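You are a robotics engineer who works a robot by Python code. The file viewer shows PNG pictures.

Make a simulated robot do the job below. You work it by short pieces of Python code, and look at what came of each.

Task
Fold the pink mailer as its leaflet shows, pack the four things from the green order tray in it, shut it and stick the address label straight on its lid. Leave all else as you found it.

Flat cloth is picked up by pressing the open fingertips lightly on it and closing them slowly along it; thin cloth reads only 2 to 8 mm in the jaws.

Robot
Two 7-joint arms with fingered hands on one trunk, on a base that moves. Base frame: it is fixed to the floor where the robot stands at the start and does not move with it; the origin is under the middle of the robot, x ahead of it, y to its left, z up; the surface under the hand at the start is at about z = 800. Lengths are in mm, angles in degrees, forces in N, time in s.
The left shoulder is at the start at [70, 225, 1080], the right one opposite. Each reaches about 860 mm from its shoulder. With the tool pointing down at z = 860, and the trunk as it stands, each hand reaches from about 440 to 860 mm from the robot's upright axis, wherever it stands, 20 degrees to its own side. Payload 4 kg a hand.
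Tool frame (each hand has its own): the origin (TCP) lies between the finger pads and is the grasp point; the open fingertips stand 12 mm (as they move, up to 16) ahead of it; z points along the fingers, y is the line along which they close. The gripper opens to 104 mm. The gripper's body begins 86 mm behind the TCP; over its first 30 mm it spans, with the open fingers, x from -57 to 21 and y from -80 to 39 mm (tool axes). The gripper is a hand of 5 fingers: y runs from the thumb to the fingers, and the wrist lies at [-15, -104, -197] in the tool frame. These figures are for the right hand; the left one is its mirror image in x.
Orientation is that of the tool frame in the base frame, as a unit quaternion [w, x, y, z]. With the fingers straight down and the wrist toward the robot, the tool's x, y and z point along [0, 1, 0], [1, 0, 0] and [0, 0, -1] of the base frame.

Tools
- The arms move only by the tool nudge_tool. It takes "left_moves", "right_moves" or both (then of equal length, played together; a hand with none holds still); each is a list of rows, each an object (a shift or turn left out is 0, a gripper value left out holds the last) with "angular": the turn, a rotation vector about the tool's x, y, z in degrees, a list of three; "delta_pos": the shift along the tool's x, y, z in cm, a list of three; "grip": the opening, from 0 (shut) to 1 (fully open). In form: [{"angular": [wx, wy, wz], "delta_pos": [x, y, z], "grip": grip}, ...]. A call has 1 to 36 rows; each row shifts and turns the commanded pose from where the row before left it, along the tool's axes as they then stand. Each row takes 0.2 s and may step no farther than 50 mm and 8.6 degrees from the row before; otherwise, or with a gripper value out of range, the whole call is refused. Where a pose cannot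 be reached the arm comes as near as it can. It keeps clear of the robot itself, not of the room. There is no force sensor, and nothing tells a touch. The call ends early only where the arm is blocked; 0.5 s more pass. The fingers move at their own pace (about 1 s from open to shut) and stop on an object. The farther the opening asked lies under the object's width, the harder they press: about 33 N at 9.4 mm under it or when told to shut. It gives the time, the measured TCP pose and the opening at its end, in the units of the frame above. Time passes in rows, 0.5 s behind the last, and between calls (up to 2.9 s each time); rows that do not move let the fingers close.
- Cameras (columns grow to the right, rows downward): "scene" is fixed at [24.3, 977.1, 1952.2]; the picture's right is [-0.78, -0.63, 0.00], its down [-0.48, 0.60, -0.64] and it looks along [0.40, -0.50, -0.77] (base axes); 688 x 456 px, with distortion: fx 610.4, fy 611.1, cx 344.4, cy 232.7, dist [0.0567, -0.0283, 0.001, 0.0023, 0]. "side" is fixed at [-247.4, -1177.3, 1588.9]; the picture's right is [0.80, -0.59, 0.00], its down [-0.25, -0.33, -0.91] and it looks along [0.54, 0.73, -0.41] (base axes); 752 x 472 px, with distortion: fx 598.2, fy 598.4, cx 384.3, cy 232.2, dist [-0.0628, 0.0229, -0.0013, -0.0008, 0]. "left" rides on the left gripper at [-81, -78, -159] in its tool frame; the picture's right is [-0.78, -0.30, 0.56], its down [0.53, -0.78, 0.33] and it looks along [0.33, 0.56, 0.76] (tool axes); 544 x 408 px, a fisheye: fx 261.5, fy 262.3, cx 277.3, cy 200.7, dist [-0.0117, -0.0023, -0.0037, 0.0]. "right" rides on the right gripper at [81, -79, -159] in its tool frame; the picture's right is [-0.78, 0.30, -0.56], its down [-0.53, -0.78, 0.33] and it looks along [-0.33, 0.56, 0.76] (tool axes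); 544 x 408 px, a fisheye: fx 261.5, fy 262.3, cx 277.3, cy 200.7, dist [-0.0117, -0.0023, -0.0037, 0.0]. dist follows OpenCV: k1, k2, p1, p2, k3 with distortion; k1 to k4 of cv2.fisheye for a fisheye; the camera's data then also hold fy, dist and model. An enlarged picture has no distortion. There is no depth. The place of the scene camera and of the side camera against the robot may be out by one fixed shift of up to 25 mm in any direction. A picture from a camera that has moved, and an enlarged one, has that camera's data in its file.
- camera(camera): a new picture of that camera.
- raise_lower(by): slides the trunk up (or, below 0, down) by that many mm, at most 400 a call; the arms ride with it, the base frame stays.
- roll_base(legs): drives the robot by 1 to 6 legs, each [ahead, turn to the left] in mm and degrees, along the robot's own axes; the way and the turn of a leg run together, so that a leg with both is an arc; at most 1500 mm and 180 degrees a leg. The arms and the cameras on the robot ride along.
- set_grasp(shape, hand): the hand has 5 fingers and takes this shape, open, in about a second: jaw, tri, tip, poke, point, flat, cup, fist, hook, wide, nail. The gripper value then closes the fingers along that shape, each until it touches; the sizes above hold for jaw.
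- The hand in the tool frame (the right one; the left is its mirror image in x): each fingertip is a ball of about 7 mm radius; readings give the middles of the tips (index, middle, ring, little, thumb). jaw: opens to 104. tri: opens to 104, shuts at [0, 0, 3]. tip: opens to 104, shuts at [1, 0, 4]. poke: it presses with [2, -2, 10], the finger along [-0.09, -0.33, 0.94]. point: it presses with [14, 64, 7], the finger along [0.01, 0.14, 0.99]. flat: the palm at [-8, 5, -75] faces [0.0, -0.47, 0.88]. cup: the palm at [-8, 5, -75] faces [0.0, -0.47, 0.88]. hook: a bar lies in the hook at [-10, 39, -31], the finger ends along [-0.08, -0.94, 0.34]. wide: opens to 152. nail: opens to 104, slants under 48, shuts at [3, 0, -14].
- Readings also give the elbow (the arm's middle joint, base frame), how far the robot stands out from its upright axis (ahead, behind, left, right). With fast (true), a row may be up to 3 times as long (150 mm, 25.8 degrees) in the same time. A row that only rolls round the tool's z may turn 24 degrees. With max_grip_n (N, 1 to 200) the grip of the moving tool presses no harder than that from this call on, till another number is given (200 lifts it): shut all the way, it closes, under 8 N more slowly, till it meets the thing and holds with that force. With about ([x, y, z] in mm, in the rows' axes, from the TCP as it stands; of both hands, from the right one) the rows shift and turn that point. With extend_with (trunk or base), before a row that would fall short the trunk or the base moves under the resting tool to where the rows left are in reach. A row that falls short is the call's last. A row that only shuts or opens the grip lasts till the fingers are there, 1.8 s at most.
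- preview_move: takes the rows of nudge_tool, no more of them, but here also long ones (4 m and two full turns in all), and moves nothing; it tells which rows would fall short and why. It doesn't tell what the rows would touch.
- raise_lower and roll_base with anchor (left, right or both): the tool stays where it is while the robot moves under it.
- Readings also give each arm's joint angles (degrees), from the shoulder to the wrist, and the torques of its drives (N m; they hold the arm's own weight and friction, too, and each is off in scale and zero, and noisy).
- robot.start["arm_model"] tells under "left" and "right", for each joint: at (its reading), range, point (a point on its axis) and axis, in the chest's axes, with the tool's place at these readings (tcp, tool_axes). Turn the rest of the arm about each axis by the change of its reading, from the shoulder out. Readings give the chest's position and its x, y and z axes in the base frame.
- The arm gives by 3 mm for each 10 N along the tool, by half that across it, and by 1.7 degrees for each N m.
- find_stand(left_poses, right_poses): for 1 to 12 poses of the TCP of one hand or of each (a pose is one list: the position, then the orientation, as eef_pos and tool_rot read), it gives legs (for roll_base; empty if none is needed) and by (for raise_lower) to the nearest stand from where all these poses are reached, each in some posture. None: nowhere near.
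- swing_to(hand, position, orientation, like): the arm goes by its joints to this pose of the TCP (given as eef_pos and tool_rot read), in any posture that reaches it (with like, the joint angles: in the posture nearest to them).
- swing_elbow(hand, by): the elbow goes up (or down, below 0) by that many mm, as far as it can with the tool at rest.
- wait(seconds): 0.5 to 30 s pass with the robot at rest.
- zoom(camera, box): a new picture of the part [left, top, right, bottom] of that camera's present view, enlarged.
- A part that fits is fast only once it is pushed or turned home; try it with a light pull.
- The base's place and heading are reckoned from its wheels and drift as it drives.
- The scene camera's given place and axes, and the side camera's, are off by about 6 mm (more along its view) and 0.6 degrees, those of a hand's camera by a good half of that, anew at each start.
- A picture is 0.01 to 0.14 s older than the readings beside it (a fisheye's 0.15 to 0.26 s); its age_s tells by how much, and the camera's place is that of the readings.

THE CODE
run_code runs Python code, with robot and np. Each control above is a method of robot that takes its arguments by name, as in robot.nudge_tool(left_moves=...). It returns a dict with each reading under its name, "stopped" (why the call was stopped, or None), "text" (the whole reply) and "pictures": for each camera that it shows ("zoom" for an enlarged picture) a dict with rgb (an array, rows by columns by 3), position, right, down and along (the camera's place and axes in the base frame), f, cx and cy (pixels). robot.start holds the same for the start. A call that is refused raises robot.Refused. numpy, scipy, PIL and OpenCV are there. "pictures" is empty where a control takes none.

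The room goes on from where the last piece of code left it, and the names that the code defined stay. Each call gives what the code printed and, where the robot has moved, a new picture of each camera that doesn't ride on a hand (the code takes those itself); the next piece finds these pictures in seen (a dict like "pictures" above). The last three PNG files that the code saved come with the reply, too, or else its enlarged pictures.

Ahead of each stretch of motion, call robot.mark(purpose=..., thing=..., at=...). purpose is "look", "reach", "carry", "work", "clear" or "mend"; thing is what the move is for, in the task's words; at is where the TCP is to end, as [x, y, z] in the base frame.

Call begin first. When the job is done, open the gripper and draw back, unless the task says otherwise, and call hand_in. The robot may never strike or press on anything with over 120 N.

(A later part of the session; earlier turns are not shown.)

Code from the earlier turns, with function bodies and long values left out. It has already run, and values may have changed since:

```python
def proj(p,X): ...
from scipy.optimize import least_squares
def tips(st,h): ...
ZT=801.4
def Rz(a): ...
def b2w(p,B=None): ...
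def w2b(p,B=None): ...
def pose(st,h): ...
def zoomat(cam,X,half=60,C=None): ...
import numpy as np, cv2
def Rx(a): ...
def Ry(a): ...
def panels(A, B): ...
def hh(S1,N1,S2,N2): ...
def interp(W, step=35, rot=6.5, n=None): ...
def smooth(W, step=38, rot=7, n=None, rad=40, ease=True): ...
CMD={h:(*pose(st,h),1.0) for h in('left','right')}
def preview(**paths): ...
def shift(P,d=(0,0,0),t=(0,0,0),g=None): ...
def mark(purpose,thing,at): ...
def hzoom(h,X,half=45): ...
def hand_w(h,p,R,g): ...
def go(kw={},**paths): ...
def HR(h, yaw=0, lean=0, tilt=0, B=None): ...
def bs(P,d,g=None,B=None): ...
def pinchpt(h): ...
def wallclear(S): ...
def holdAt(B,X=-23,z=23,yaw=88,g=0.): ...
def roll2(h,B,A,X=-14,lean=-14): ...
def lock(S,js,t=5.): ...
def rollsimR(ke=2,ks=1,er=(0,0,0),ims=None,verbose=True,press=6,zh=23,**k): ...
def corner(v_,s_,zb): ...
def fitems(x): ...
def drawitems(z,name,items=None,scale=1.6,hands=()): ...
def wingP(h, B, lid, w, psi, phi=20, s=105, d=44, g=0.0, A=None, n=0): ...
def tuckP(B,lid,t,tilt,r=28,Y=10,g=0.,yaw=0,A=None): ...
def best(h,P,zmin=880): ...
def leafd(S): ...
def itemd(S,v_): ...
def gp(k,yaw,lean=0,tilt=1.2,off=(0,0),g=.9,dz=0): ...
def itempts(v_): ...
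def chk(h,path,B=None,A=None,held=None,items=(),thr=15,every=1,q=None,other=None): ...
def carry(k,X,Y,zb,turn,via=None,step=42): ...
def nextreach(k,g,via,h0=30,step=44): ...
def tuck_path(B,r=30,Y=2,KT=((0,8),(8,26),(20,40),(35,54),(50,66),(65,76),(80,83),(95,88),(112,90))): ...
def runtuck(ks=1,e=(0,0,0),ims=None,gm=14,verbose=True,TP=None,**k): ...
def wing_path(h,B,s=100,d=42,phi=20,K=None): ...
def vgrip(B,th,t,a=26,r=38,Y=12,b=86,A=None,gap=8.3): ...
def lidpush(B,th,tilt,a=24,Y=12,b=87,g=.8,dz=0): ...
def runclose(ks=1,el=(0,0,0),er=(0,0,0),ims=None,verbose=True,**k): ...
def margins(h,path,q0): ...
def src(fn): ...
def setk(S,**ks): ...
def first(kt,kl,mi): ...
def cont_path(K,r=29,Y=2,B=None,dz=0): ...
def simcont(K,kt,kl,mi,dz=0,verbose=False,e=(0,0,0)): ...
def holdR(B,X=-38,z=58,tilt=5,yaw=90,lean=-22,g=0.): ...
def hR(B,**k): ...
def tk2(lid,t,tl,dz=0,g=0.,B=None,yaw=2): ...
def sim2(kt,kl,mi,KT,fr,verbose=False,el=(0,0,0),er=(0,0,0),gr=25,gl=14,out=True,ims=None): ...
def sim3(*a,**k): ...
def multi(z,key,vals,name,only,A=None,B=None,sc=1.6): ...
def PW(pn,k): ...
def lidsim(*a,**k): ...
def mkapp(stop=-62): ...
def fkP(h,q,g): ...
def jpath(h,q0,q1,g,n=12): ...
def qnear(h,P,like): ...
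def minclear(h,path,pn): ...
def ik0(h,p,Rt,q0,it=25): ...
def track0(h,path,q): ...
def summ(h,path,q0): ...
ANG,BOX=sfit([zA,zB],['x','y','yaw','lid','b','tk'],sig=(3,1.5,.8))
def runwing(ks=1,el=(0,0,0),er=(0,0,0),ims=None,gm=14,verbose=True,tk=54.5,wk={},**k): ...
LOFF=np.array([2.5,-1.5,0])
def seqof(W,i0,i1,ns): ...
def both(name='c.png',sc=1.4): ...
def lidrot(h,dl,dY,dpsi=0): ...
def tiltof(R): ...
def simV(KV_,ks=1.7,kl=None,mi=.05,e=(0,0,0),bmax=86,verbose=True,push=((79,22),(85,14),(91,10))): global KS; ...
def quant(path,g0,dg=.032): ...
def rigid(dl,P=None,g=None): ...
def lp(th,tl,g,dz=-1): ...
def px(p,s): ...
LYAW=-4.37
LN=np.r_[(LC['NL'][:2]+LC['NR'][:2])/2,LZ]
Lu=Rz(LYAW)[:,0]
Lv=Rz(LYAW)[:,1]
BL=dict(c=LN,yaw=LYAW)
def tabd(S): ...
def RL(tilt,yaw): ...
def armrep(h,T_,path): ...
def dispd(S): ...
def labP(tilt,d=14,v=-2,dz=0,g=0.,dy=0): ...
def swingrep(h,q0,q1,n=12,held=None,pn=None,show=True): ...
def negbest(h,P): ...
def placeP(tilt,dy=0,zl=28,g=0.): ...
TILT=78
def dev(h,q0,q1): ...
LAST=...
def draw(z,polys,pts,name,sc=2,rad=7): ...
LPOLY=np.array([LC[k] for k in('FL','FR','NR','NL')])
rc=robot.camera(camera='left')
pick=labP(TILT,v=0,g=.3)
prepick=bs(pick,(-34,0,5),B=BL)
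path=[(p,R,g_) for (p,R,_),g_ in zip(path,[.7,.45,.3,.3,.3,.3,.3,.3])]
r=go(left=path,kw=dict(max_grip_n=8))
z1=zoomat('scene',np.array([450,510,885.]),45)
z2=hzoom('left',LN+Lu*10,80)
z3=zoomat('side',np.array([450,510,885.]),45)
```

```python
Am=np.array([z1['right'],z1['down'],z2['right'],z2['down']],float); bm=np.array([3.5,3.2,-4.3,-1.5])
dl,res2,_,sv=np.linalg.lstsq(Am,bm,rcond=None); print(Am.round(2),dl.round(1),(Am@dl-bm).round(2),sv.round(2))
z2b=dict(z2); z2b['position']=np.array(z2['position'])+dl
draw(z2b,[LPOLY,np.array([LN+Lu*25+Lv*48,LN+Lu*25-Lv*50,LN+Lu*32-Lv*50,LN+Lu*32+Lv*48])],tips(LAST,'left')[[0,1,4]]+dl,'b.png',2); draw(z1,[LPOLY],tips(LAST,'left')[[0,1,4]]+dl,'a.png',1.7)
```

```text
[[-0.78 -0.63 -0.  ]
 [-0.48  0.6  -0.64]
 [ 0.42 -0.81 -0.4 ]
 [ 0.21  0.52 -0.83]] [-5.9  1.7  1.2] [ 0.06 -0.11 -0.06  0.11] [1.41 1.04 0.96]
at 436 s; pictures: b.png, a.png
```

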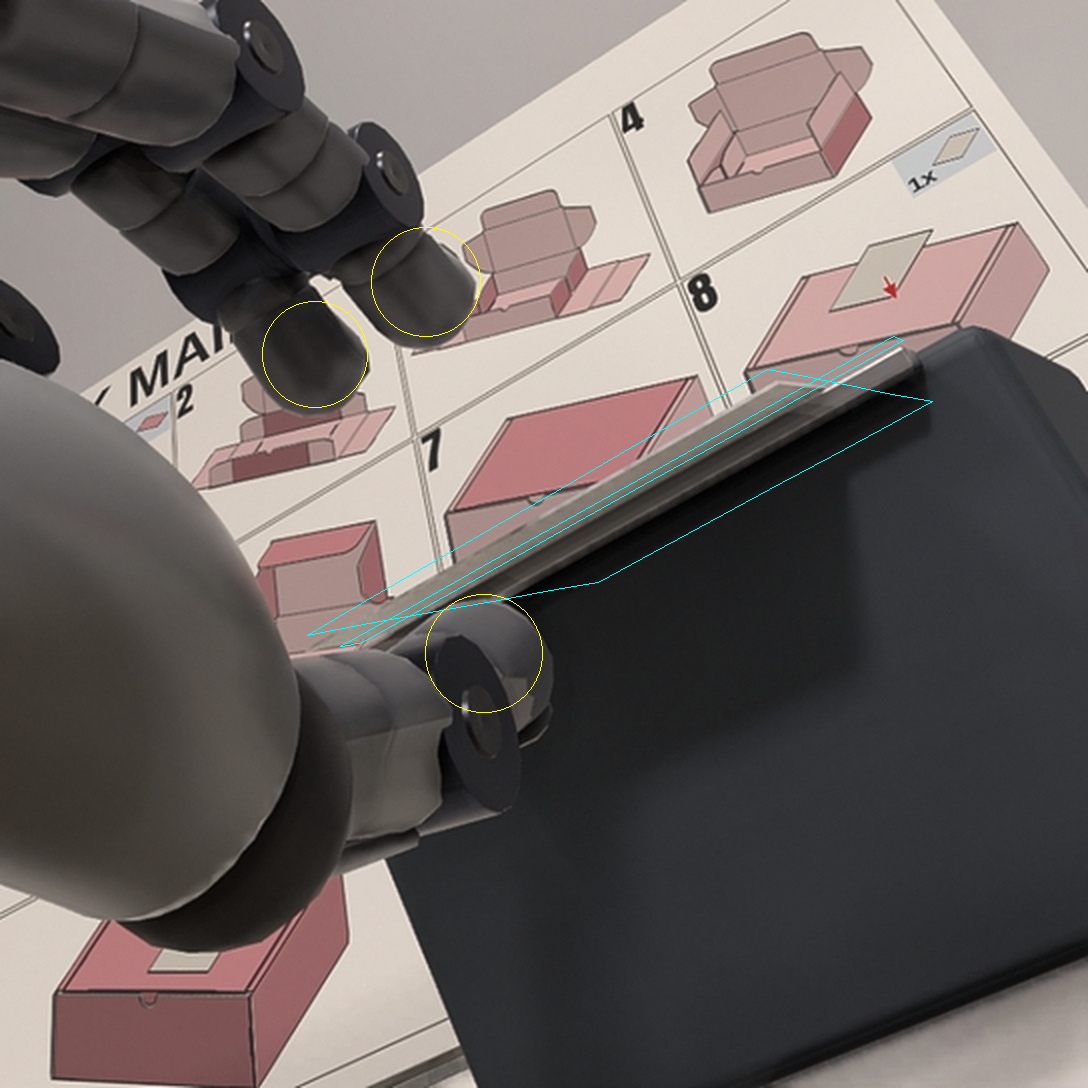

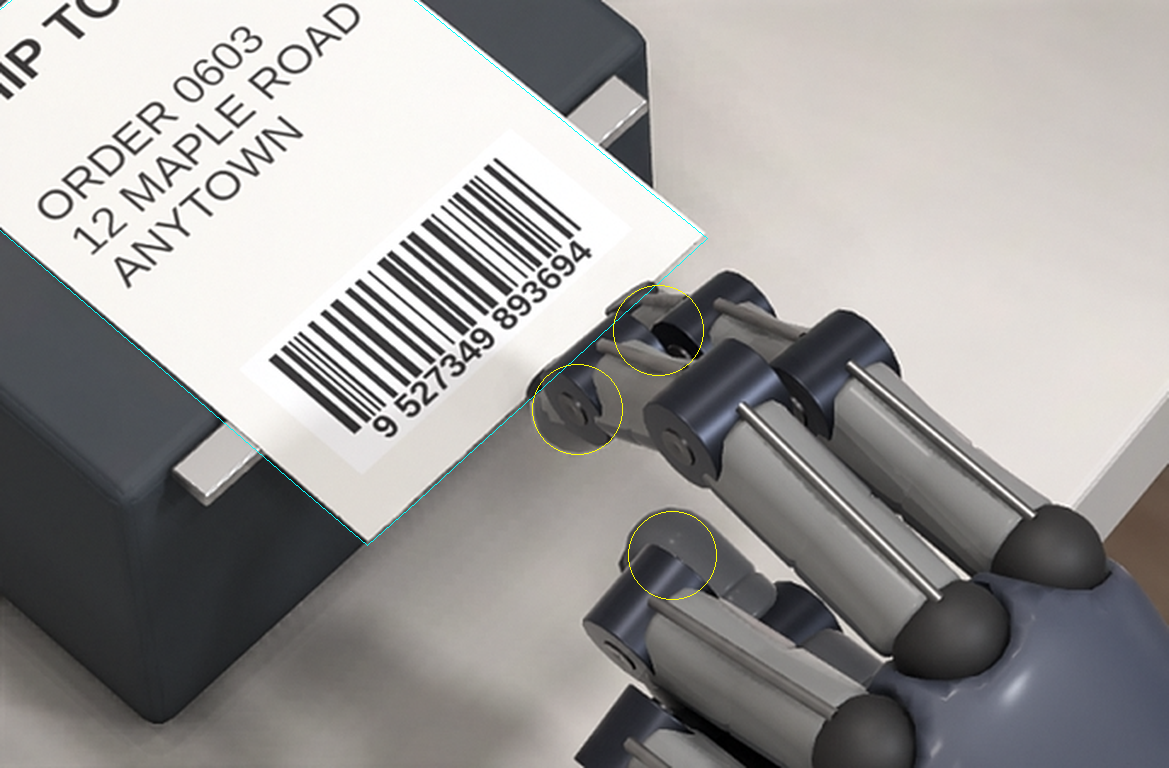

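```python
LD=np.array([4.1,-.6,.5])
def labT(tilt,d=13,dz=0,g=0.): R=RL(tilt,LYAW); return (LN+Lu*d+[0,0,dz]-R@[0,0,3.5]+LD,R,g)
pick=labT(TILT,g=.3)
r=go(left=interp([CMD['left'],pick],n=3),kw=dict(max_grip_n=8))
T5=tips(LAST,'left')+dl; print(((T5-LN)@Rz(LYAW)).round(1))
z1=zoomat('scene',np.array([470,510,880.]),40); draw(z1,[LPOLY],T5[[0,1,4]],'a.png',1.7)
z2=hzoom('left',LN+Lu*10,70); z2['position']=np.array(z2['position'])+dl; draw(z2,[LPOLY],T5[[0,1,4]],'b.png',2)
```

```text
t 437.3 rows 3 chest [68.3, 7.6, 1190.0]
left at [476.1 508.  876. ] err [ 2.1 -0.6 -1.9] rot err [-0.1  0.  -0.3] open 31.9 q [-17.   6.  63.  84. -40.  67.  69.] elbow [ 94. 288. 874.]
right at [ 576.8 -320.7  967. ] err [ 0.5 -0.2  0.6] rot err [ 0.  -0.2  0. ] open 37.6 q [  4.  53. -24. 126.  -9. -46. 140.] elbow [  90. -489.  989.]
[[ 18.9  -8.6  22.1]
 [ 18.2   9.8  21.8]
 [-45.1  26.1   5. ]
 [-51.9  36.7   5.5]
 [  8.5   0.6 -22.8]]
at 437 s; pictures: scene, side, a.png, b.png
```

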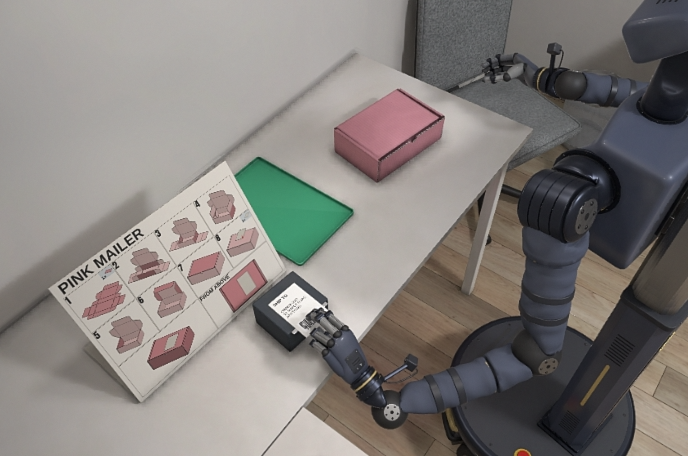

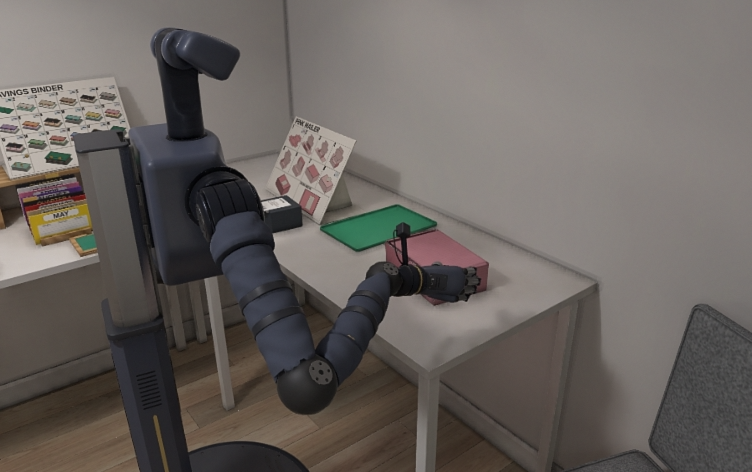

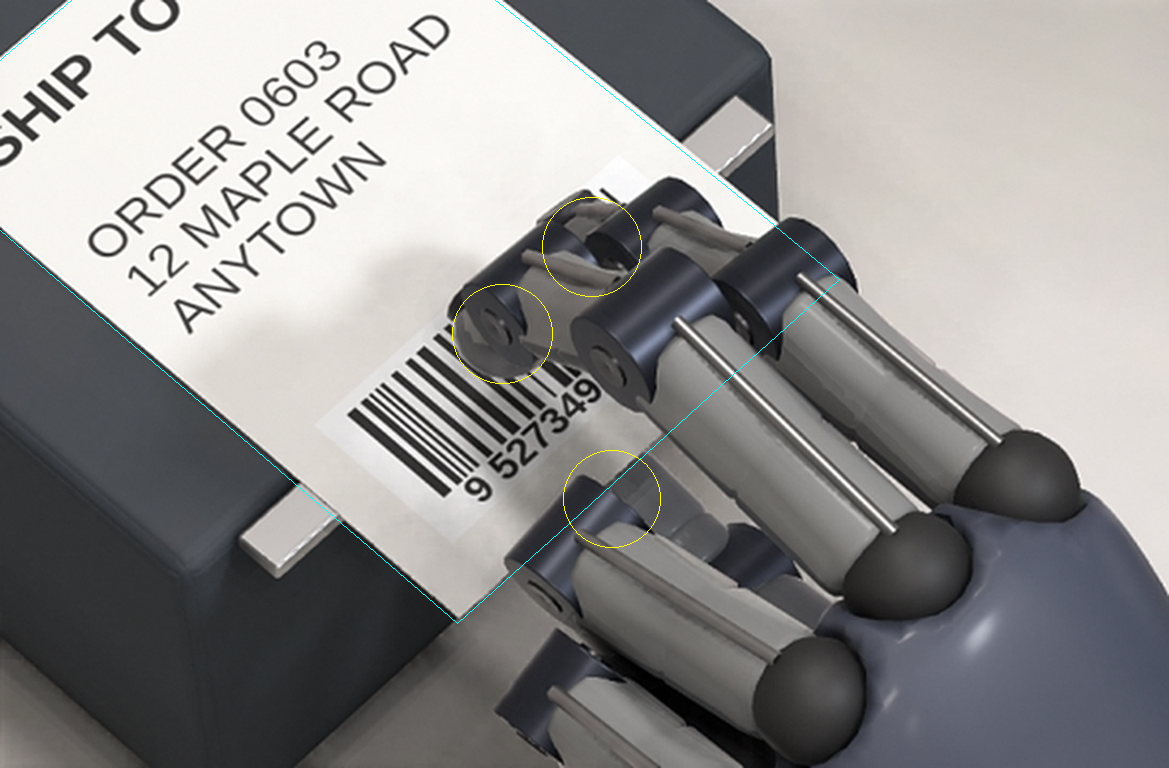

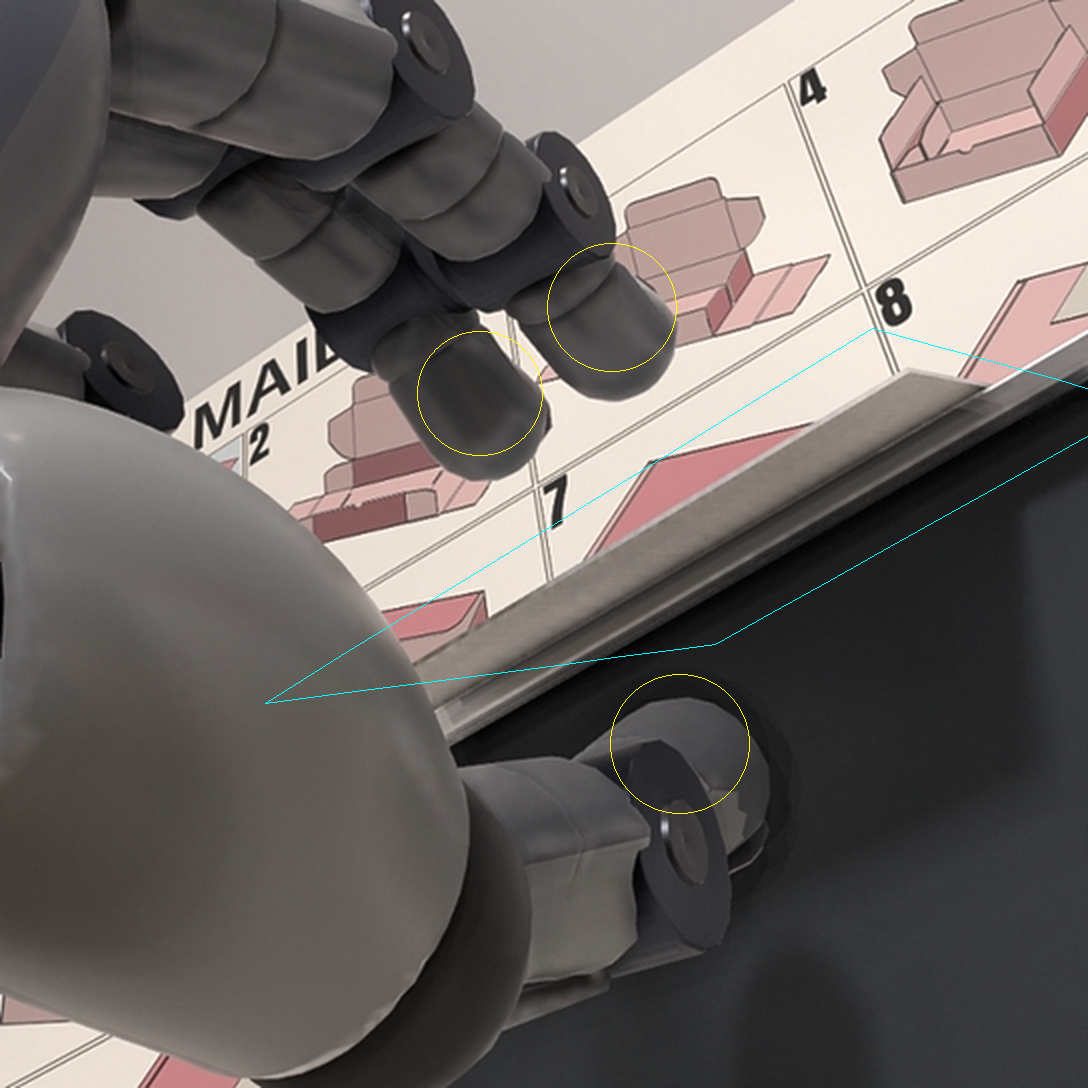

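```python
Pc=shift(CMD['left'],g=0.)
mark('work','address label',bs(Pc,(-10,0,8),B=BL)[0])
r=go(left=[Pc,Pc,bs(Pc,(-2,0,2),B=BL),bs(Pc,(-6,0,5),B=BL),bs(Pc,(-12,0,9),B=BL)],kw=dict(max_grip_n=10)); print(r['left_fingertips'])
T5=tips(LAST,'left')+dl
z1=zoomat('scene',np.array([510,510,880.]),52); draw(z1,[LPOLY],T5[[0,1,4]],'a.png',1.7)
z2=hzoom('left',LN+Lu*10,90); z2['position']=np.array(z2['position'])+dl; draw(z2,[LPOLY],T5[[0,1,4]],'b.png',2)
z3=zoomat('side',np.array([520,510,885.]),40); draw(z3,[LPOLY],T5[[0,1,4]],'c.png',1.5)
```

```text
t 440.1 rows 5 chest [68.5, 7.7, 1190.0]
left at [462.8 509.8 886.6] err [ 0.7  0.3 -0.3] rot err [-0.1  0.1 -0.2] open 0.0 q [-19.   6.  64.  87. -40.  67.  71.] elbow [ 85. 284. 877.]
right at [ 577.  -320.5  966.9] err [0.7 0.  0.5] rot err [ 0.  -0.2  0. ] open 37.6 q [  4.  53. -24. 126.  -9. -46. 140.] elbow [  90. -489.  989.]
[[-9.0, 3.4, 4.1], [9.5, 2.9, 2.7], [25.3, -6.0, -64.1], [35.7, -7.1, -69.2], [0.4, -7.9, 2.3]]
at 440 s; pictures: scene, side, a.png, b.png, c.png
```

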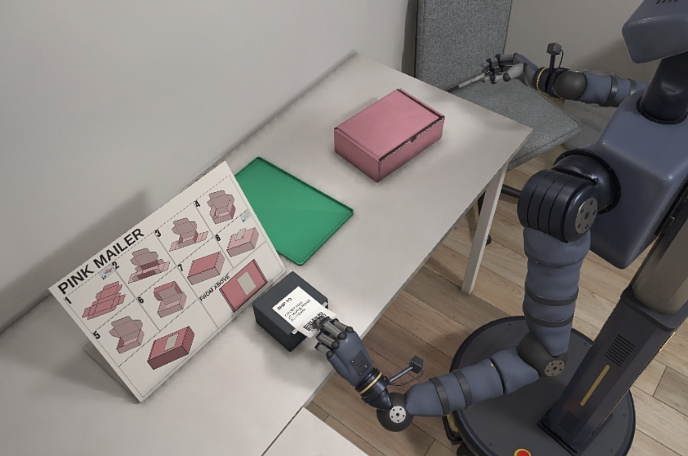

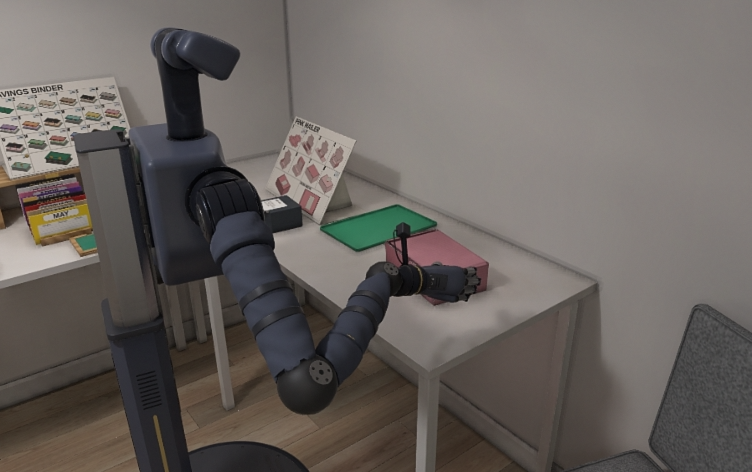

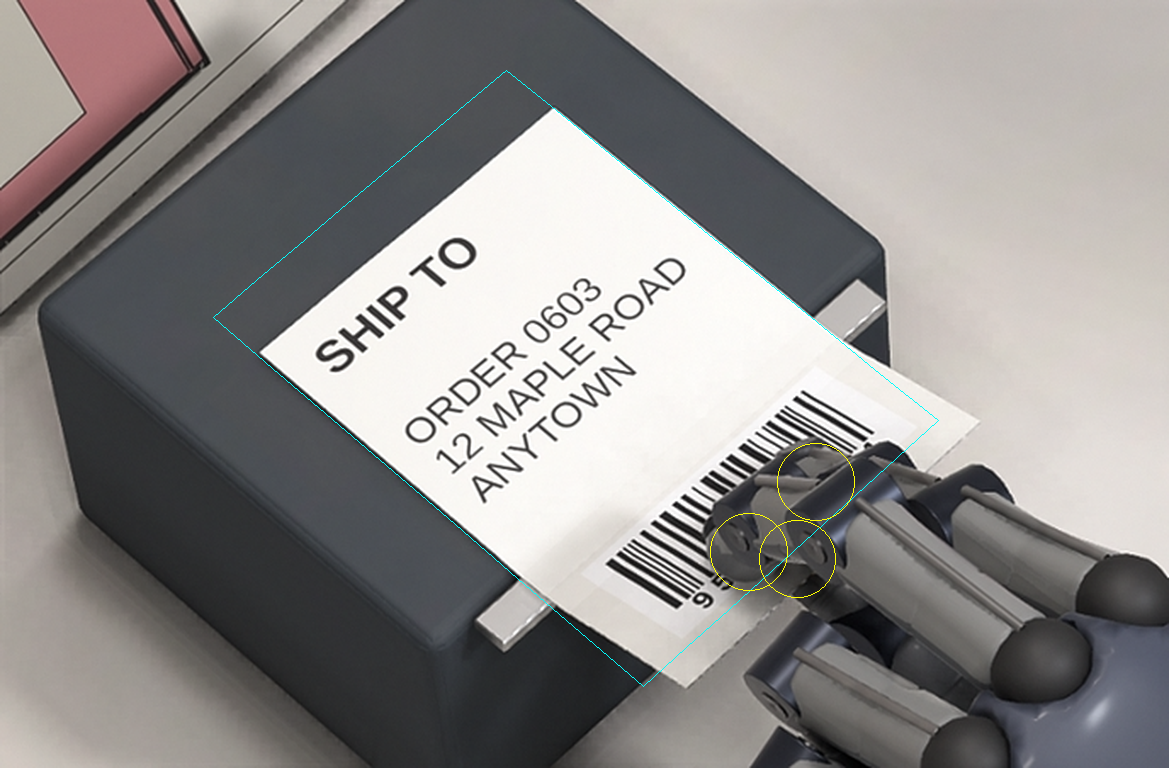

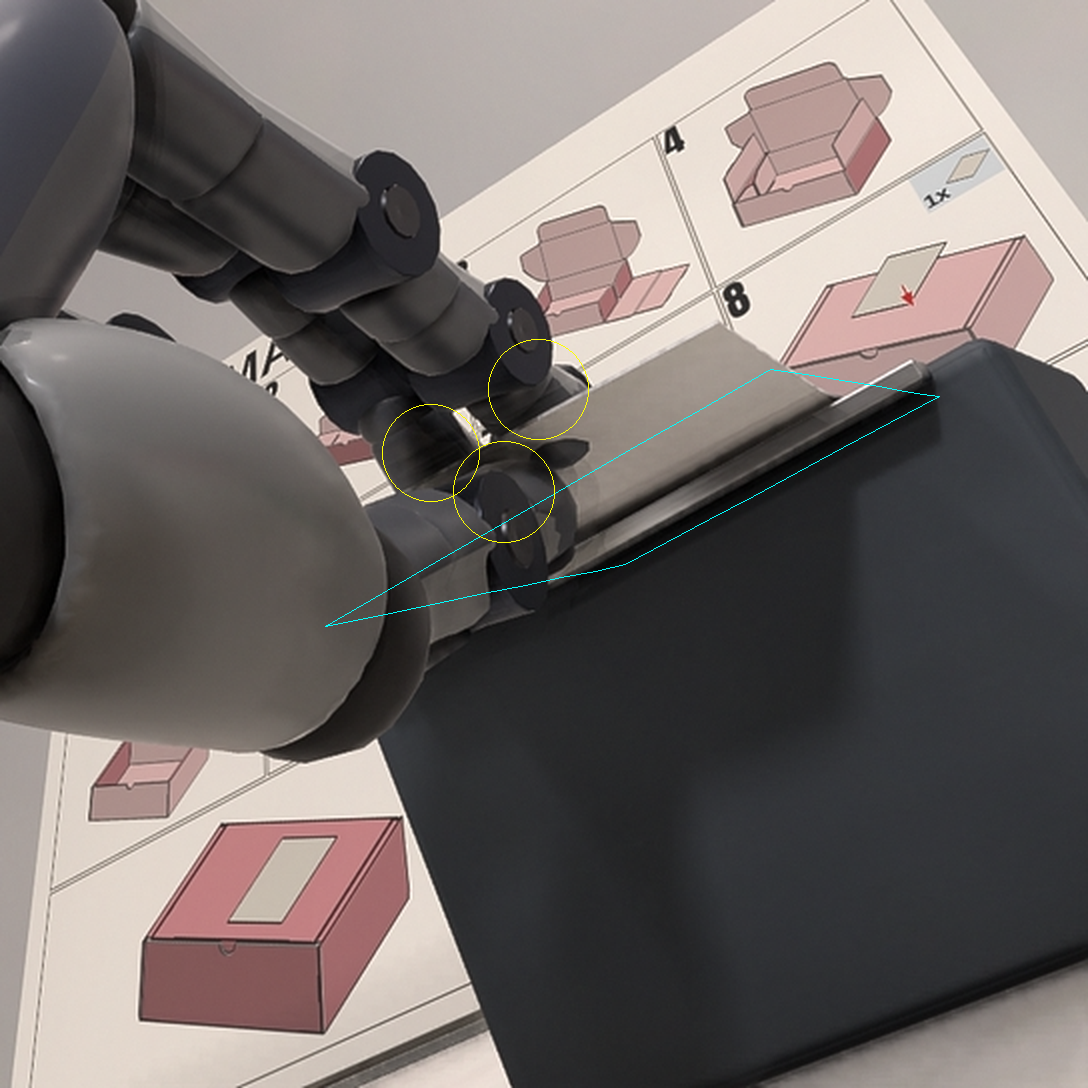

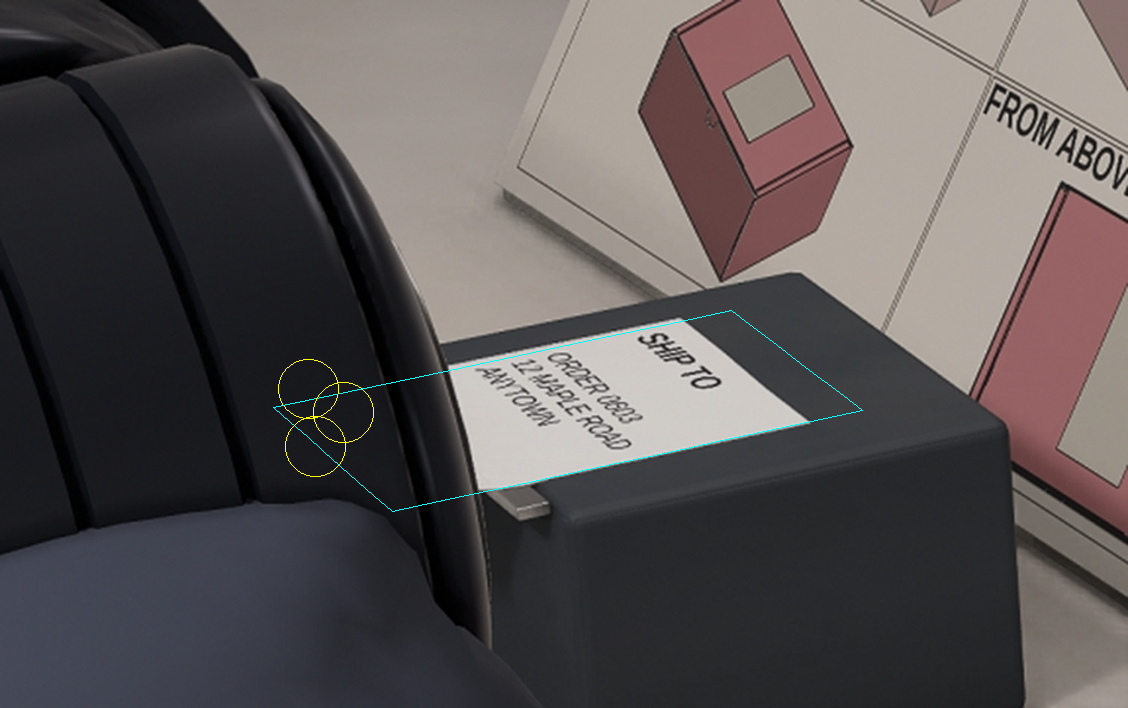

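```python
P_=CMD['left']; Lp=[bs(P_,d,B=BL) for d in((-4,0,8),(-9,0,22),(-14,0,42),(-18,0,64),(-20,0,80))]
mark('carry','address label',Lp[-1][0])
r=go(left=Lp,kw=dict(max_grip_n=10)); print(r['left_fingertips'])
T5=tips(LAST,'left')+dl
z1=zoomat('scene',np.array([490,510,940.]),60); draw(z1,[],T5[[0,1,4]],'a.png',1.7)
z2=hzoom('left',pinchpt('left')+Lu*40-[0,0,20],100); z2['position']=np.array(z2['position'])+dl; draw(z2,[],T5[[0,1,4]],'b.png',2)
z3=zoomat('side',np.array([490,510,940.]),45); draw(z3,[],T5[[0,1,4]],'c.png',1.5)
```

```text
t 441.5 rows 5 chest [68.0, 7.6, 1189.7]
left at [444.6 511.2 966.3] err [ 2.5  0.2 -0.6] rot err [-0.1  0.2 -0.5] open 0.0 q [-25.   6.  67. 102. -39.  58.  82.] elbow [ 52. 294. 888.]
right at [ 576.5 -320.7  967.1] err [ 0.2 -0.2  0.7] rot err [ 0.  -0.2  0. ] open 37.6 q [  4.  53. -24. 126.  -9. -46. 140.] elbow [  90. -489.  989.]
[[-9.0, 3.4, 4.1], [9.5, 2.9, 2.7], [25.1, -4.7, -64.9], [36.9, -6.0, -70.5], [0.4, -7.9, 2.3]]
at 442 s; pictures: scene, side, a.png, b.png, c.png
```

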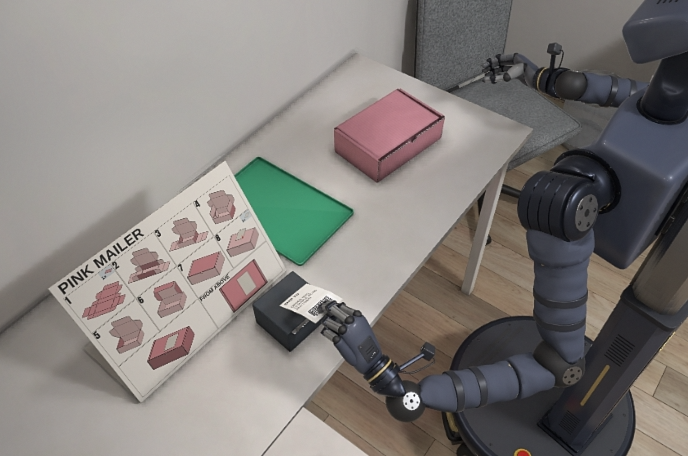

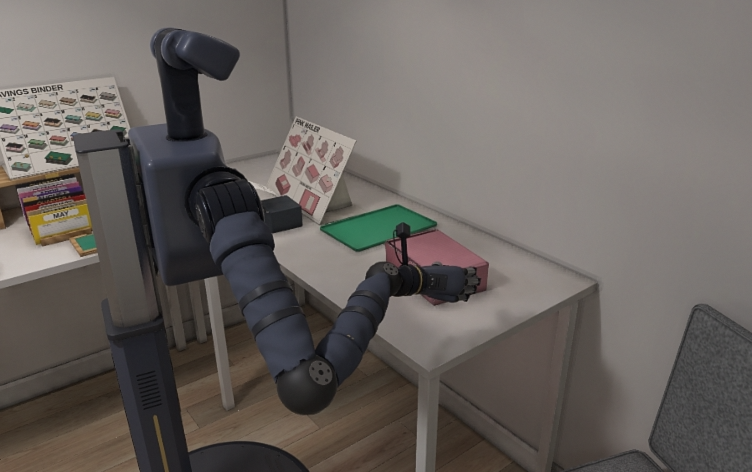

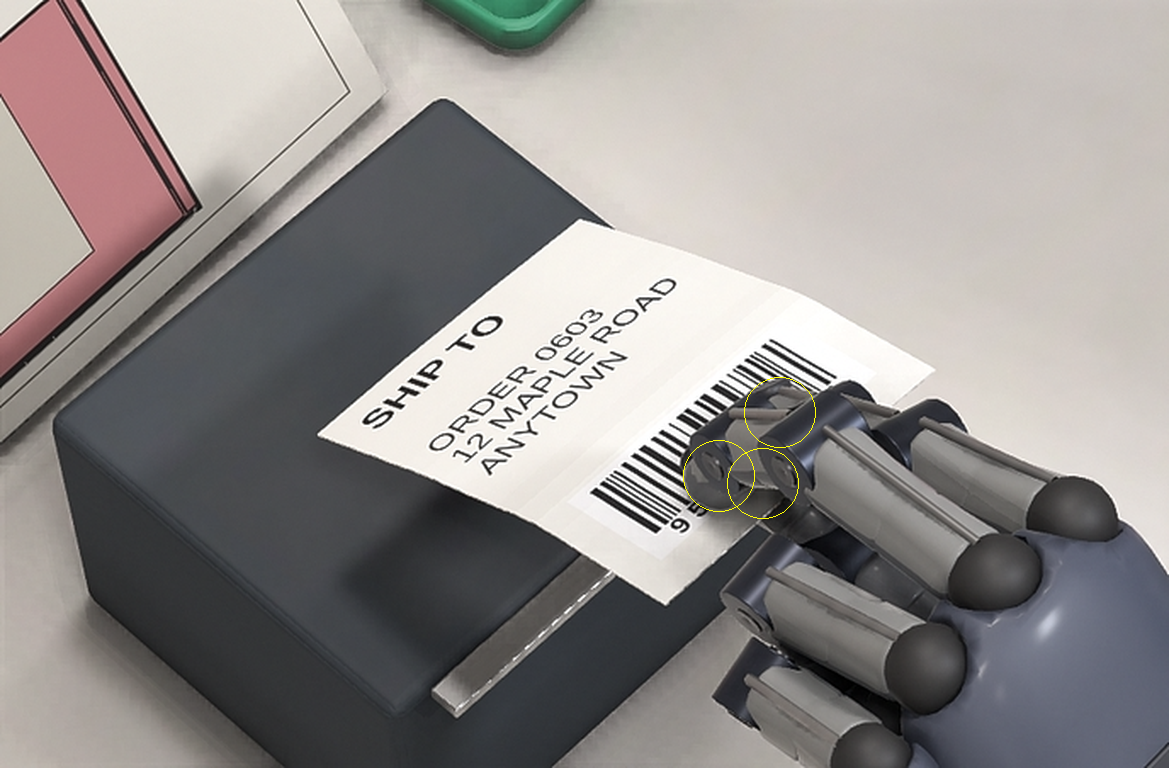

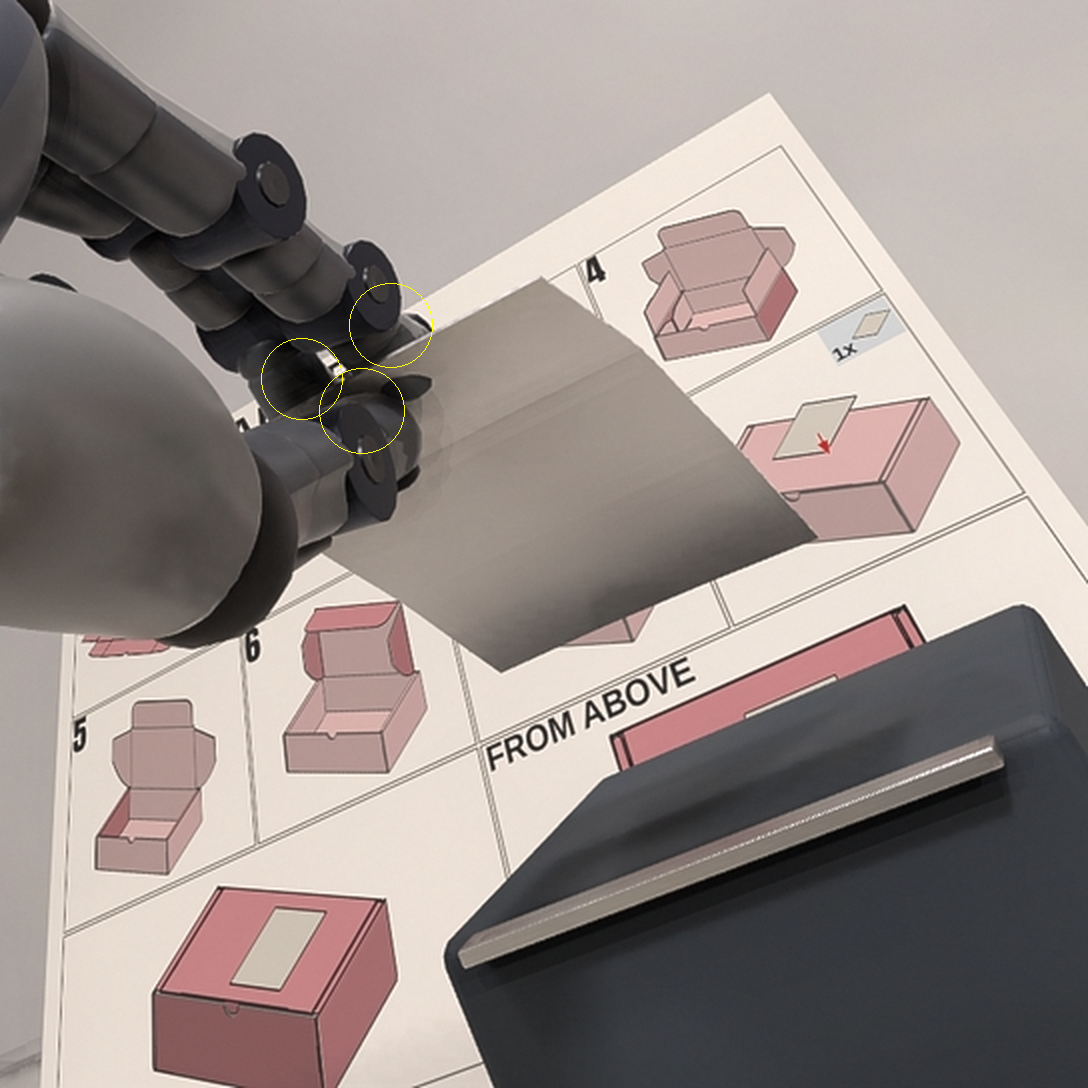

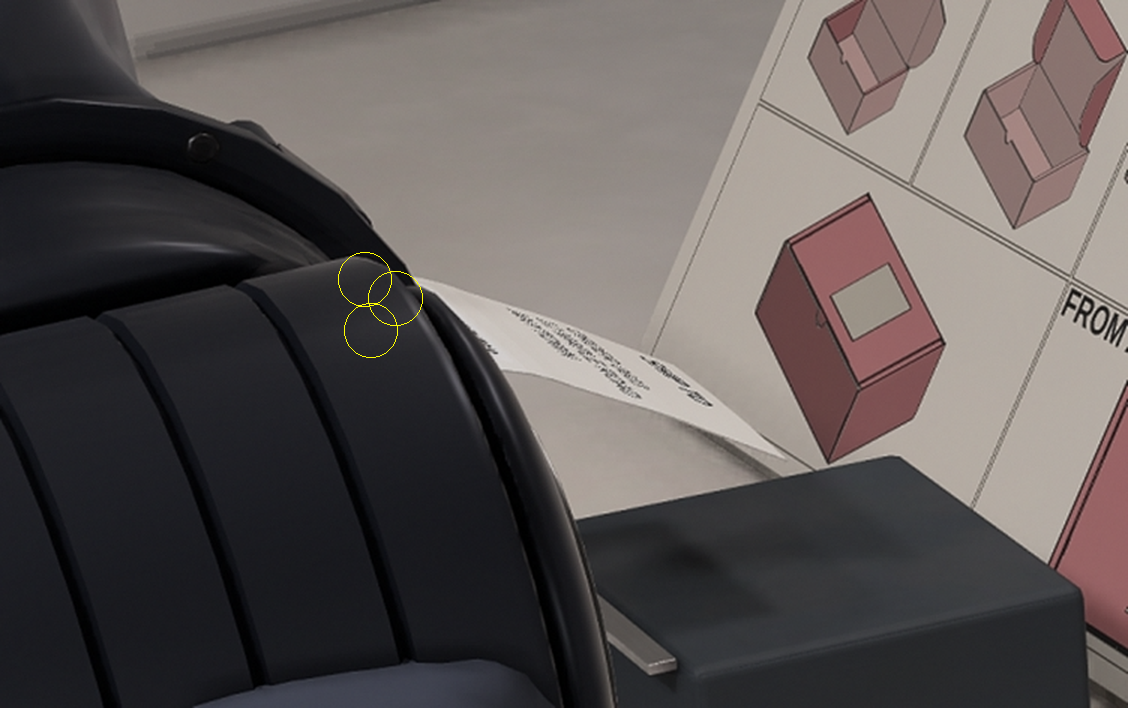

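```python
def labpts(p):
    # p: x,y,z of near-edge middle, yaw, roll, pitches of the three panels (down +)
    R0_=Rz(p[3])@Rx(p[4]); c=np.array(p[:3],float); out={}; v_=R0_[:,1]*38
    for i,nm in enumerate('NABF'):
        out[nm+'L']=c+v_; out[nm+'R']=c-v_
        if i<3: c=c+38.1*(R0_@Ry(p[5+i]))[:,0]
    return out
print((Ry(10)[:,0]).round(2),(Rx(10)[:,1]).round(2))
def labfit(obs,p0,reg=.02):
    def rs(p):
        L_=labpts(p); return np.concatenate([(proj(z,L_[k][None])[0]-px(uv,s))*np.linalg.norm(L_[k]-np.array(z['position']))/z['f']*w for z,s,w,d in obs for k,uv in d.items()]+[(p-p0)*reg])
    s_=least_squares(rs,p0); print('fit',s_.x.round(1),'rms',np.sqrt((s_.fun[:-8]**2).mean()).round(2)); return s_.x
def labpoly(p): L_=labpts(p); return [np.array([L_[a+'L'],L_[b+'L'],L_[b+'R'],L_[a+'R']]) for a,b in('NA','AB','BF')]
obs=[(z1,1.7,1,dict(NR=(935,370),NL=(667,605),FR=(581,219),FL=(318,435),AR=(812,294),AL=(543,526))),(z2,2,.5,dict(NR=(541,277),FR=(816,539),FL=(501,672))),(z3,1.5,1,dict(FR=(786,460)))]
pl=labfit(obs,np.array([430,513,970,-4.4,0,15,35,40.]))
draw(z1,labpoly(pl),[],'a.png',1.7); draw(z2,labpoly(pl),[],'b.png',2); draw(z3,labpoly(pl),[],'c.png',1.5)
pH,RH_=pose(LAST,'left'); print({k:((v_-(pH+dl))@RH_).round(1) for k,v_ in labpts(pl).items()})
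```

```text
[ 0.98  0.   -0.17] [0.   0.98 0.17]
fit [430.  511.1 964.6  -4.1   1.4  15.9  29.4  30.1] rms 1.49
{'NL': array([35.5, -3.8, -8.4]), 'NR': array([-40.5,  -5.5,  -7. ]), 'AL': array([36.3, -6.3, 29.6]), 'AR': array([-39.7,  -8. ,  31. ]), 'BL': array([ 37.2, -17.5,  66. ]), 'BR': array([-38.8, -19.2,  67.4]), 'FL': array([ 38.2, -29.2, 102.2]), 'FR': array([-37.8, -30.9, 103.7])}
at 442 s; pictures: a.png, b.png, c.png
```

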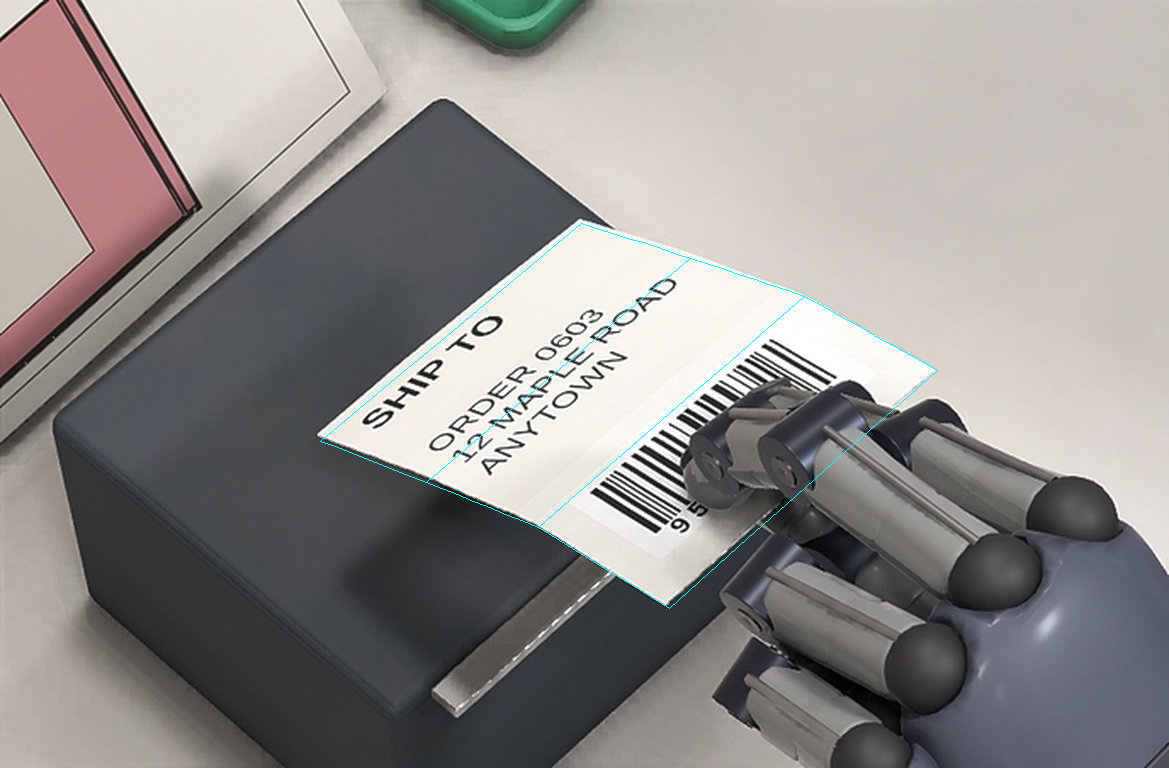

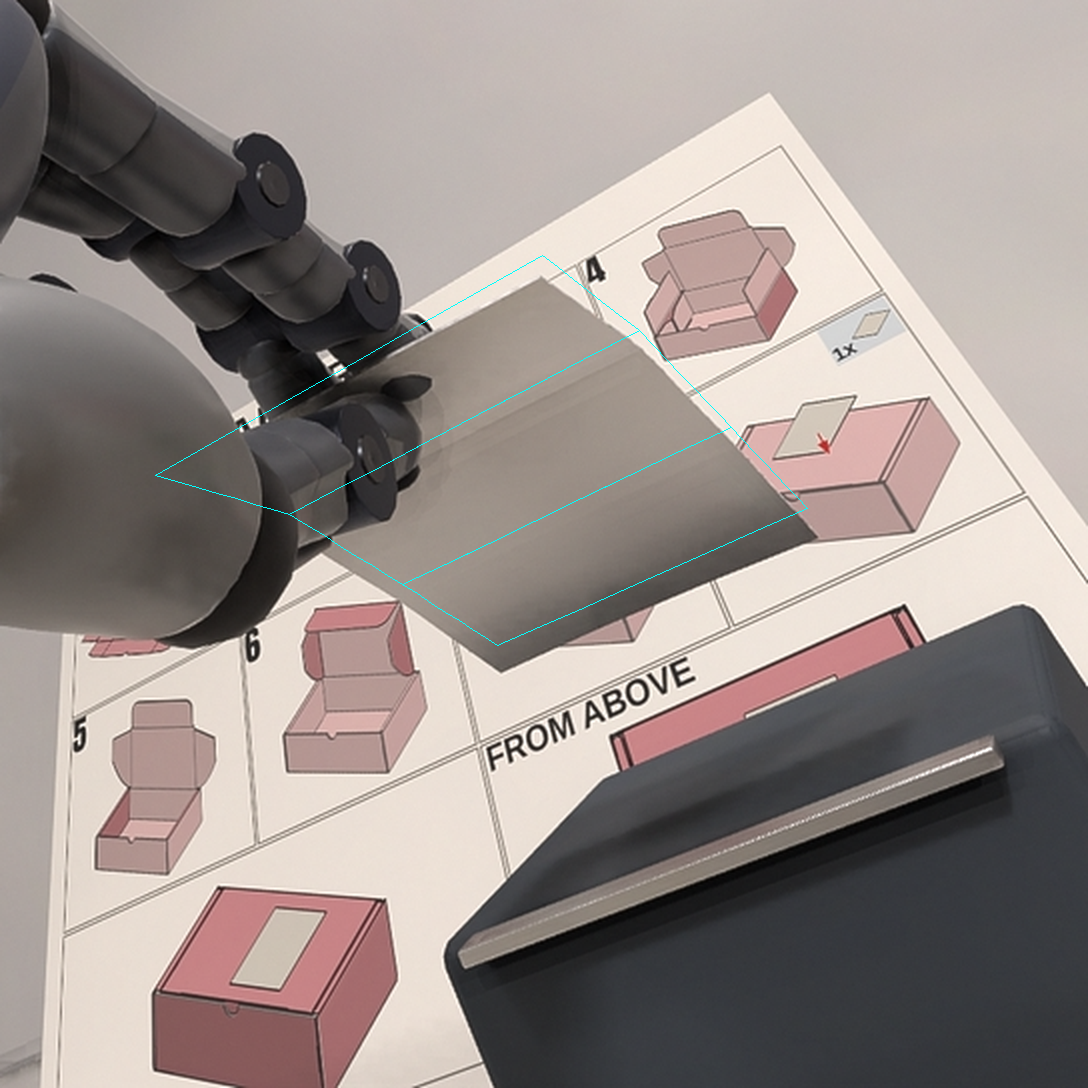

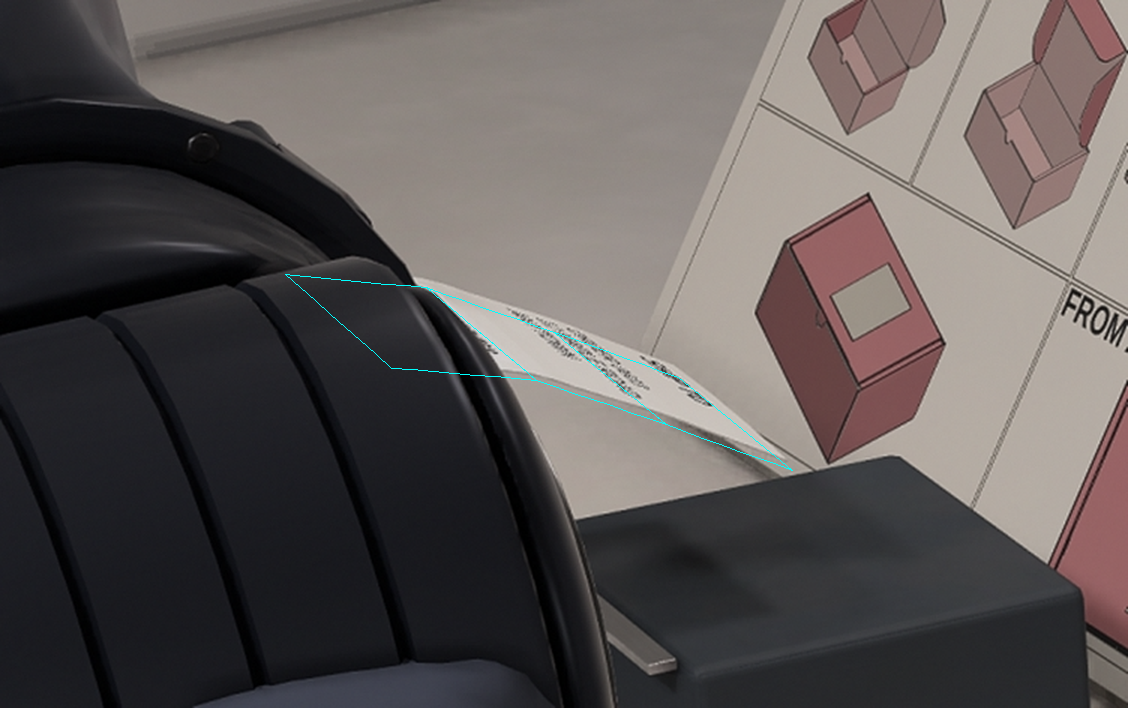

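```python
obs=[(z1,1.7,1,dict(NR=(935,370),NL=(667,605),FR=(581,219),FL=(318,435),AR=(812,294),AL=(543,526))),(z3,1.5,1,dict(FR=(786,460),AR=(535,374)))]
pl=labfit(obs,pl); HL={k:(v_-(pH+dl))@RH_ for k,v_ in labpts(pl).items()}; print({k:v_.round(1) for k,v_ in HL.items()})
held=np.array(list(HL.values())+[(HL['FL']+HL['FR'])/2])
def lidtop(X): pn=panels(ANG,BOX); o_,R_,_=pn['lid']; n_=R_[:,2]; n_=n_*np.sign(n_[2]); P=b2w([X,0,0]); return o_[2]+1.5-((P-o_)[:2]@n_[:2])/n_[2]
print(lidtop(66)-ZT,lidtop(-48)-ZT,w2b(PW(panels(ANG,BOX),'lid').mean(0)))
Rb=HR('left',0,0,78,BOX); Fm=(HL['FL']+HL['FR'])/2
hover=(b2w([65.5,0,81+30])-Rb@Fm+LOFF,Rb,0.); print(hover[0])
qL=np.array(LAST['left_joint angles'],float)
for W in ([CMD['left'],(np.array([520,380,1000.]),RL(78,-5),0),(np.array([640,130,1000.]),RL(78,-7),0),hover],[CMD['left'],(np.array([540,380,990.]),RL(78,-15),0),(np.array([660,150,990.]),RL(78,-20),0),hover]):
    path=smooth(W,step=40,rot=8,rad=120); T_=summ('left',[CMD['left']]+path,qL); armrep('left',T_,path); print(T_[::5].round().astype(int))
    print([int(min(leafd(np.c_[held@P[1].T+P[0],np.zeros(len(held))]),dispd(np.c_[held@P[1].T+P[0],np.zeros(len(held))]).min())) for P in path],hh(*hand_w('left',*hover),*hand_w('right',*CMD['right'])))
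```

```text
fit [429.4 511.5 966.6  -4.2   1.8  16.3  20.4  37.2] rms 0.52
{'NL': array([35.8, -1.7, -9.5]), 'NR': array([-40.2,  -4. ,  -8. ]), 'AL': array([36.6, -4.4, 28.5]), 'AR': array([-39.4,  -6.7,  30. ]), 'BL': array([37.5, -9.8, 66.2]), 'BR': array([-38.5, -12.2,  67.7]), 'FL': array([ 38.6, -25.9, 100.8]), 'FR': array([-37.3, -28.2, 102.2])}
81.12971492222346 77.90228042975878 [ 7.98  0.   77.99]
[690.   -81.71 959.96]
left margins [41.  1. 79. 18. 88. 57. 90.] q6 16.0 58.0 err 6.9 elz 873.0 |ely| 78.0 end [  4. -22. -12.  86.  10.  23. -35.   4. 194.  86. 888.]
{'leaf': 303, 'wall': 523, 'tray': 170, 'disp': 148, 'tab': 46}
[[-25   5  68 102 -39  58  81   0  51 288 890]
 [-24   1  62 111 -44  52  82   0  53 264 885]
 [-23  -2  55 118 -49  45  82   0  58 240 880]
 [-21  -6  47 123 -56  38  81   0  66 217 877]
 [-19  -9  37 126 -63  33  80   0  77 194 874]
 [-16 -13  28 126 -70  28  77   0  92 167 873]
 [-12 -18  21 123 -75  26  72   0 109 134 877]
 [-10 -22  14 119 -74  23  62   0 122 106 883]
 [ -7 -22   5 112 -58  17  40   1 133 101 883]
 [ -4 -22  -2 104 -32  16  10   5 150  97 883]
 [  0 -22  -8  94  -4  19 -21   6 174  91 885]]
[45, 54, 63, 68, 85, 99, 107, 125, 151, 181, 214, 249, 283, 318, 352, 386, 420, 444, 454] 142(cam-th)
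left margins [41.  1. 79. 27. 90. 57. 88.] q6 18.0 58.0 err 10.3 elz 861.0 |ely| 79.0 end [  4. -22. -11.  86.   8.  23. -33.   8. 193.  87. 887.]
{'leaf': 251, 'wall': 523, 'tray': 140, 'disp': 101, 'tab': 45}
[[-25   5  68 102 -39  58  81   0  51 288 890]
 [-23   4  62 107 -42  55  83   0  59 280 885]
 [-21   4  55 112 -47  50  83   0  70 272 880]
 [-19   3  47 115 -52  45  84   0  84 262 874]
 [-16   1  39 117 -57  40  83   0 101 250 869]
 [-12  -1  30 117 -63  36  82   0 119 232 864]
 [ -9  -4  22 116 -69  31  79   0 137 206 861]
 [ -6 -10  16 113 -73  28  74   0 152 167 864]
 [ -3 -19  12 109 -74  27  63   0 159 113 877]
 [ -2 -22   3 103 -56  20  37   2 163  96 883]
 [  1 -22  -5  93 -16  19  -8  10 177  91 885]]
[43, 50, 56, 65, 86, 85, 100, 126, 157, 187, 217, 248, 279, 312, 347, 382, 418, 443, 454] 142(cam-th)
at 442 s; pictures: none, as the robot has not moved
```

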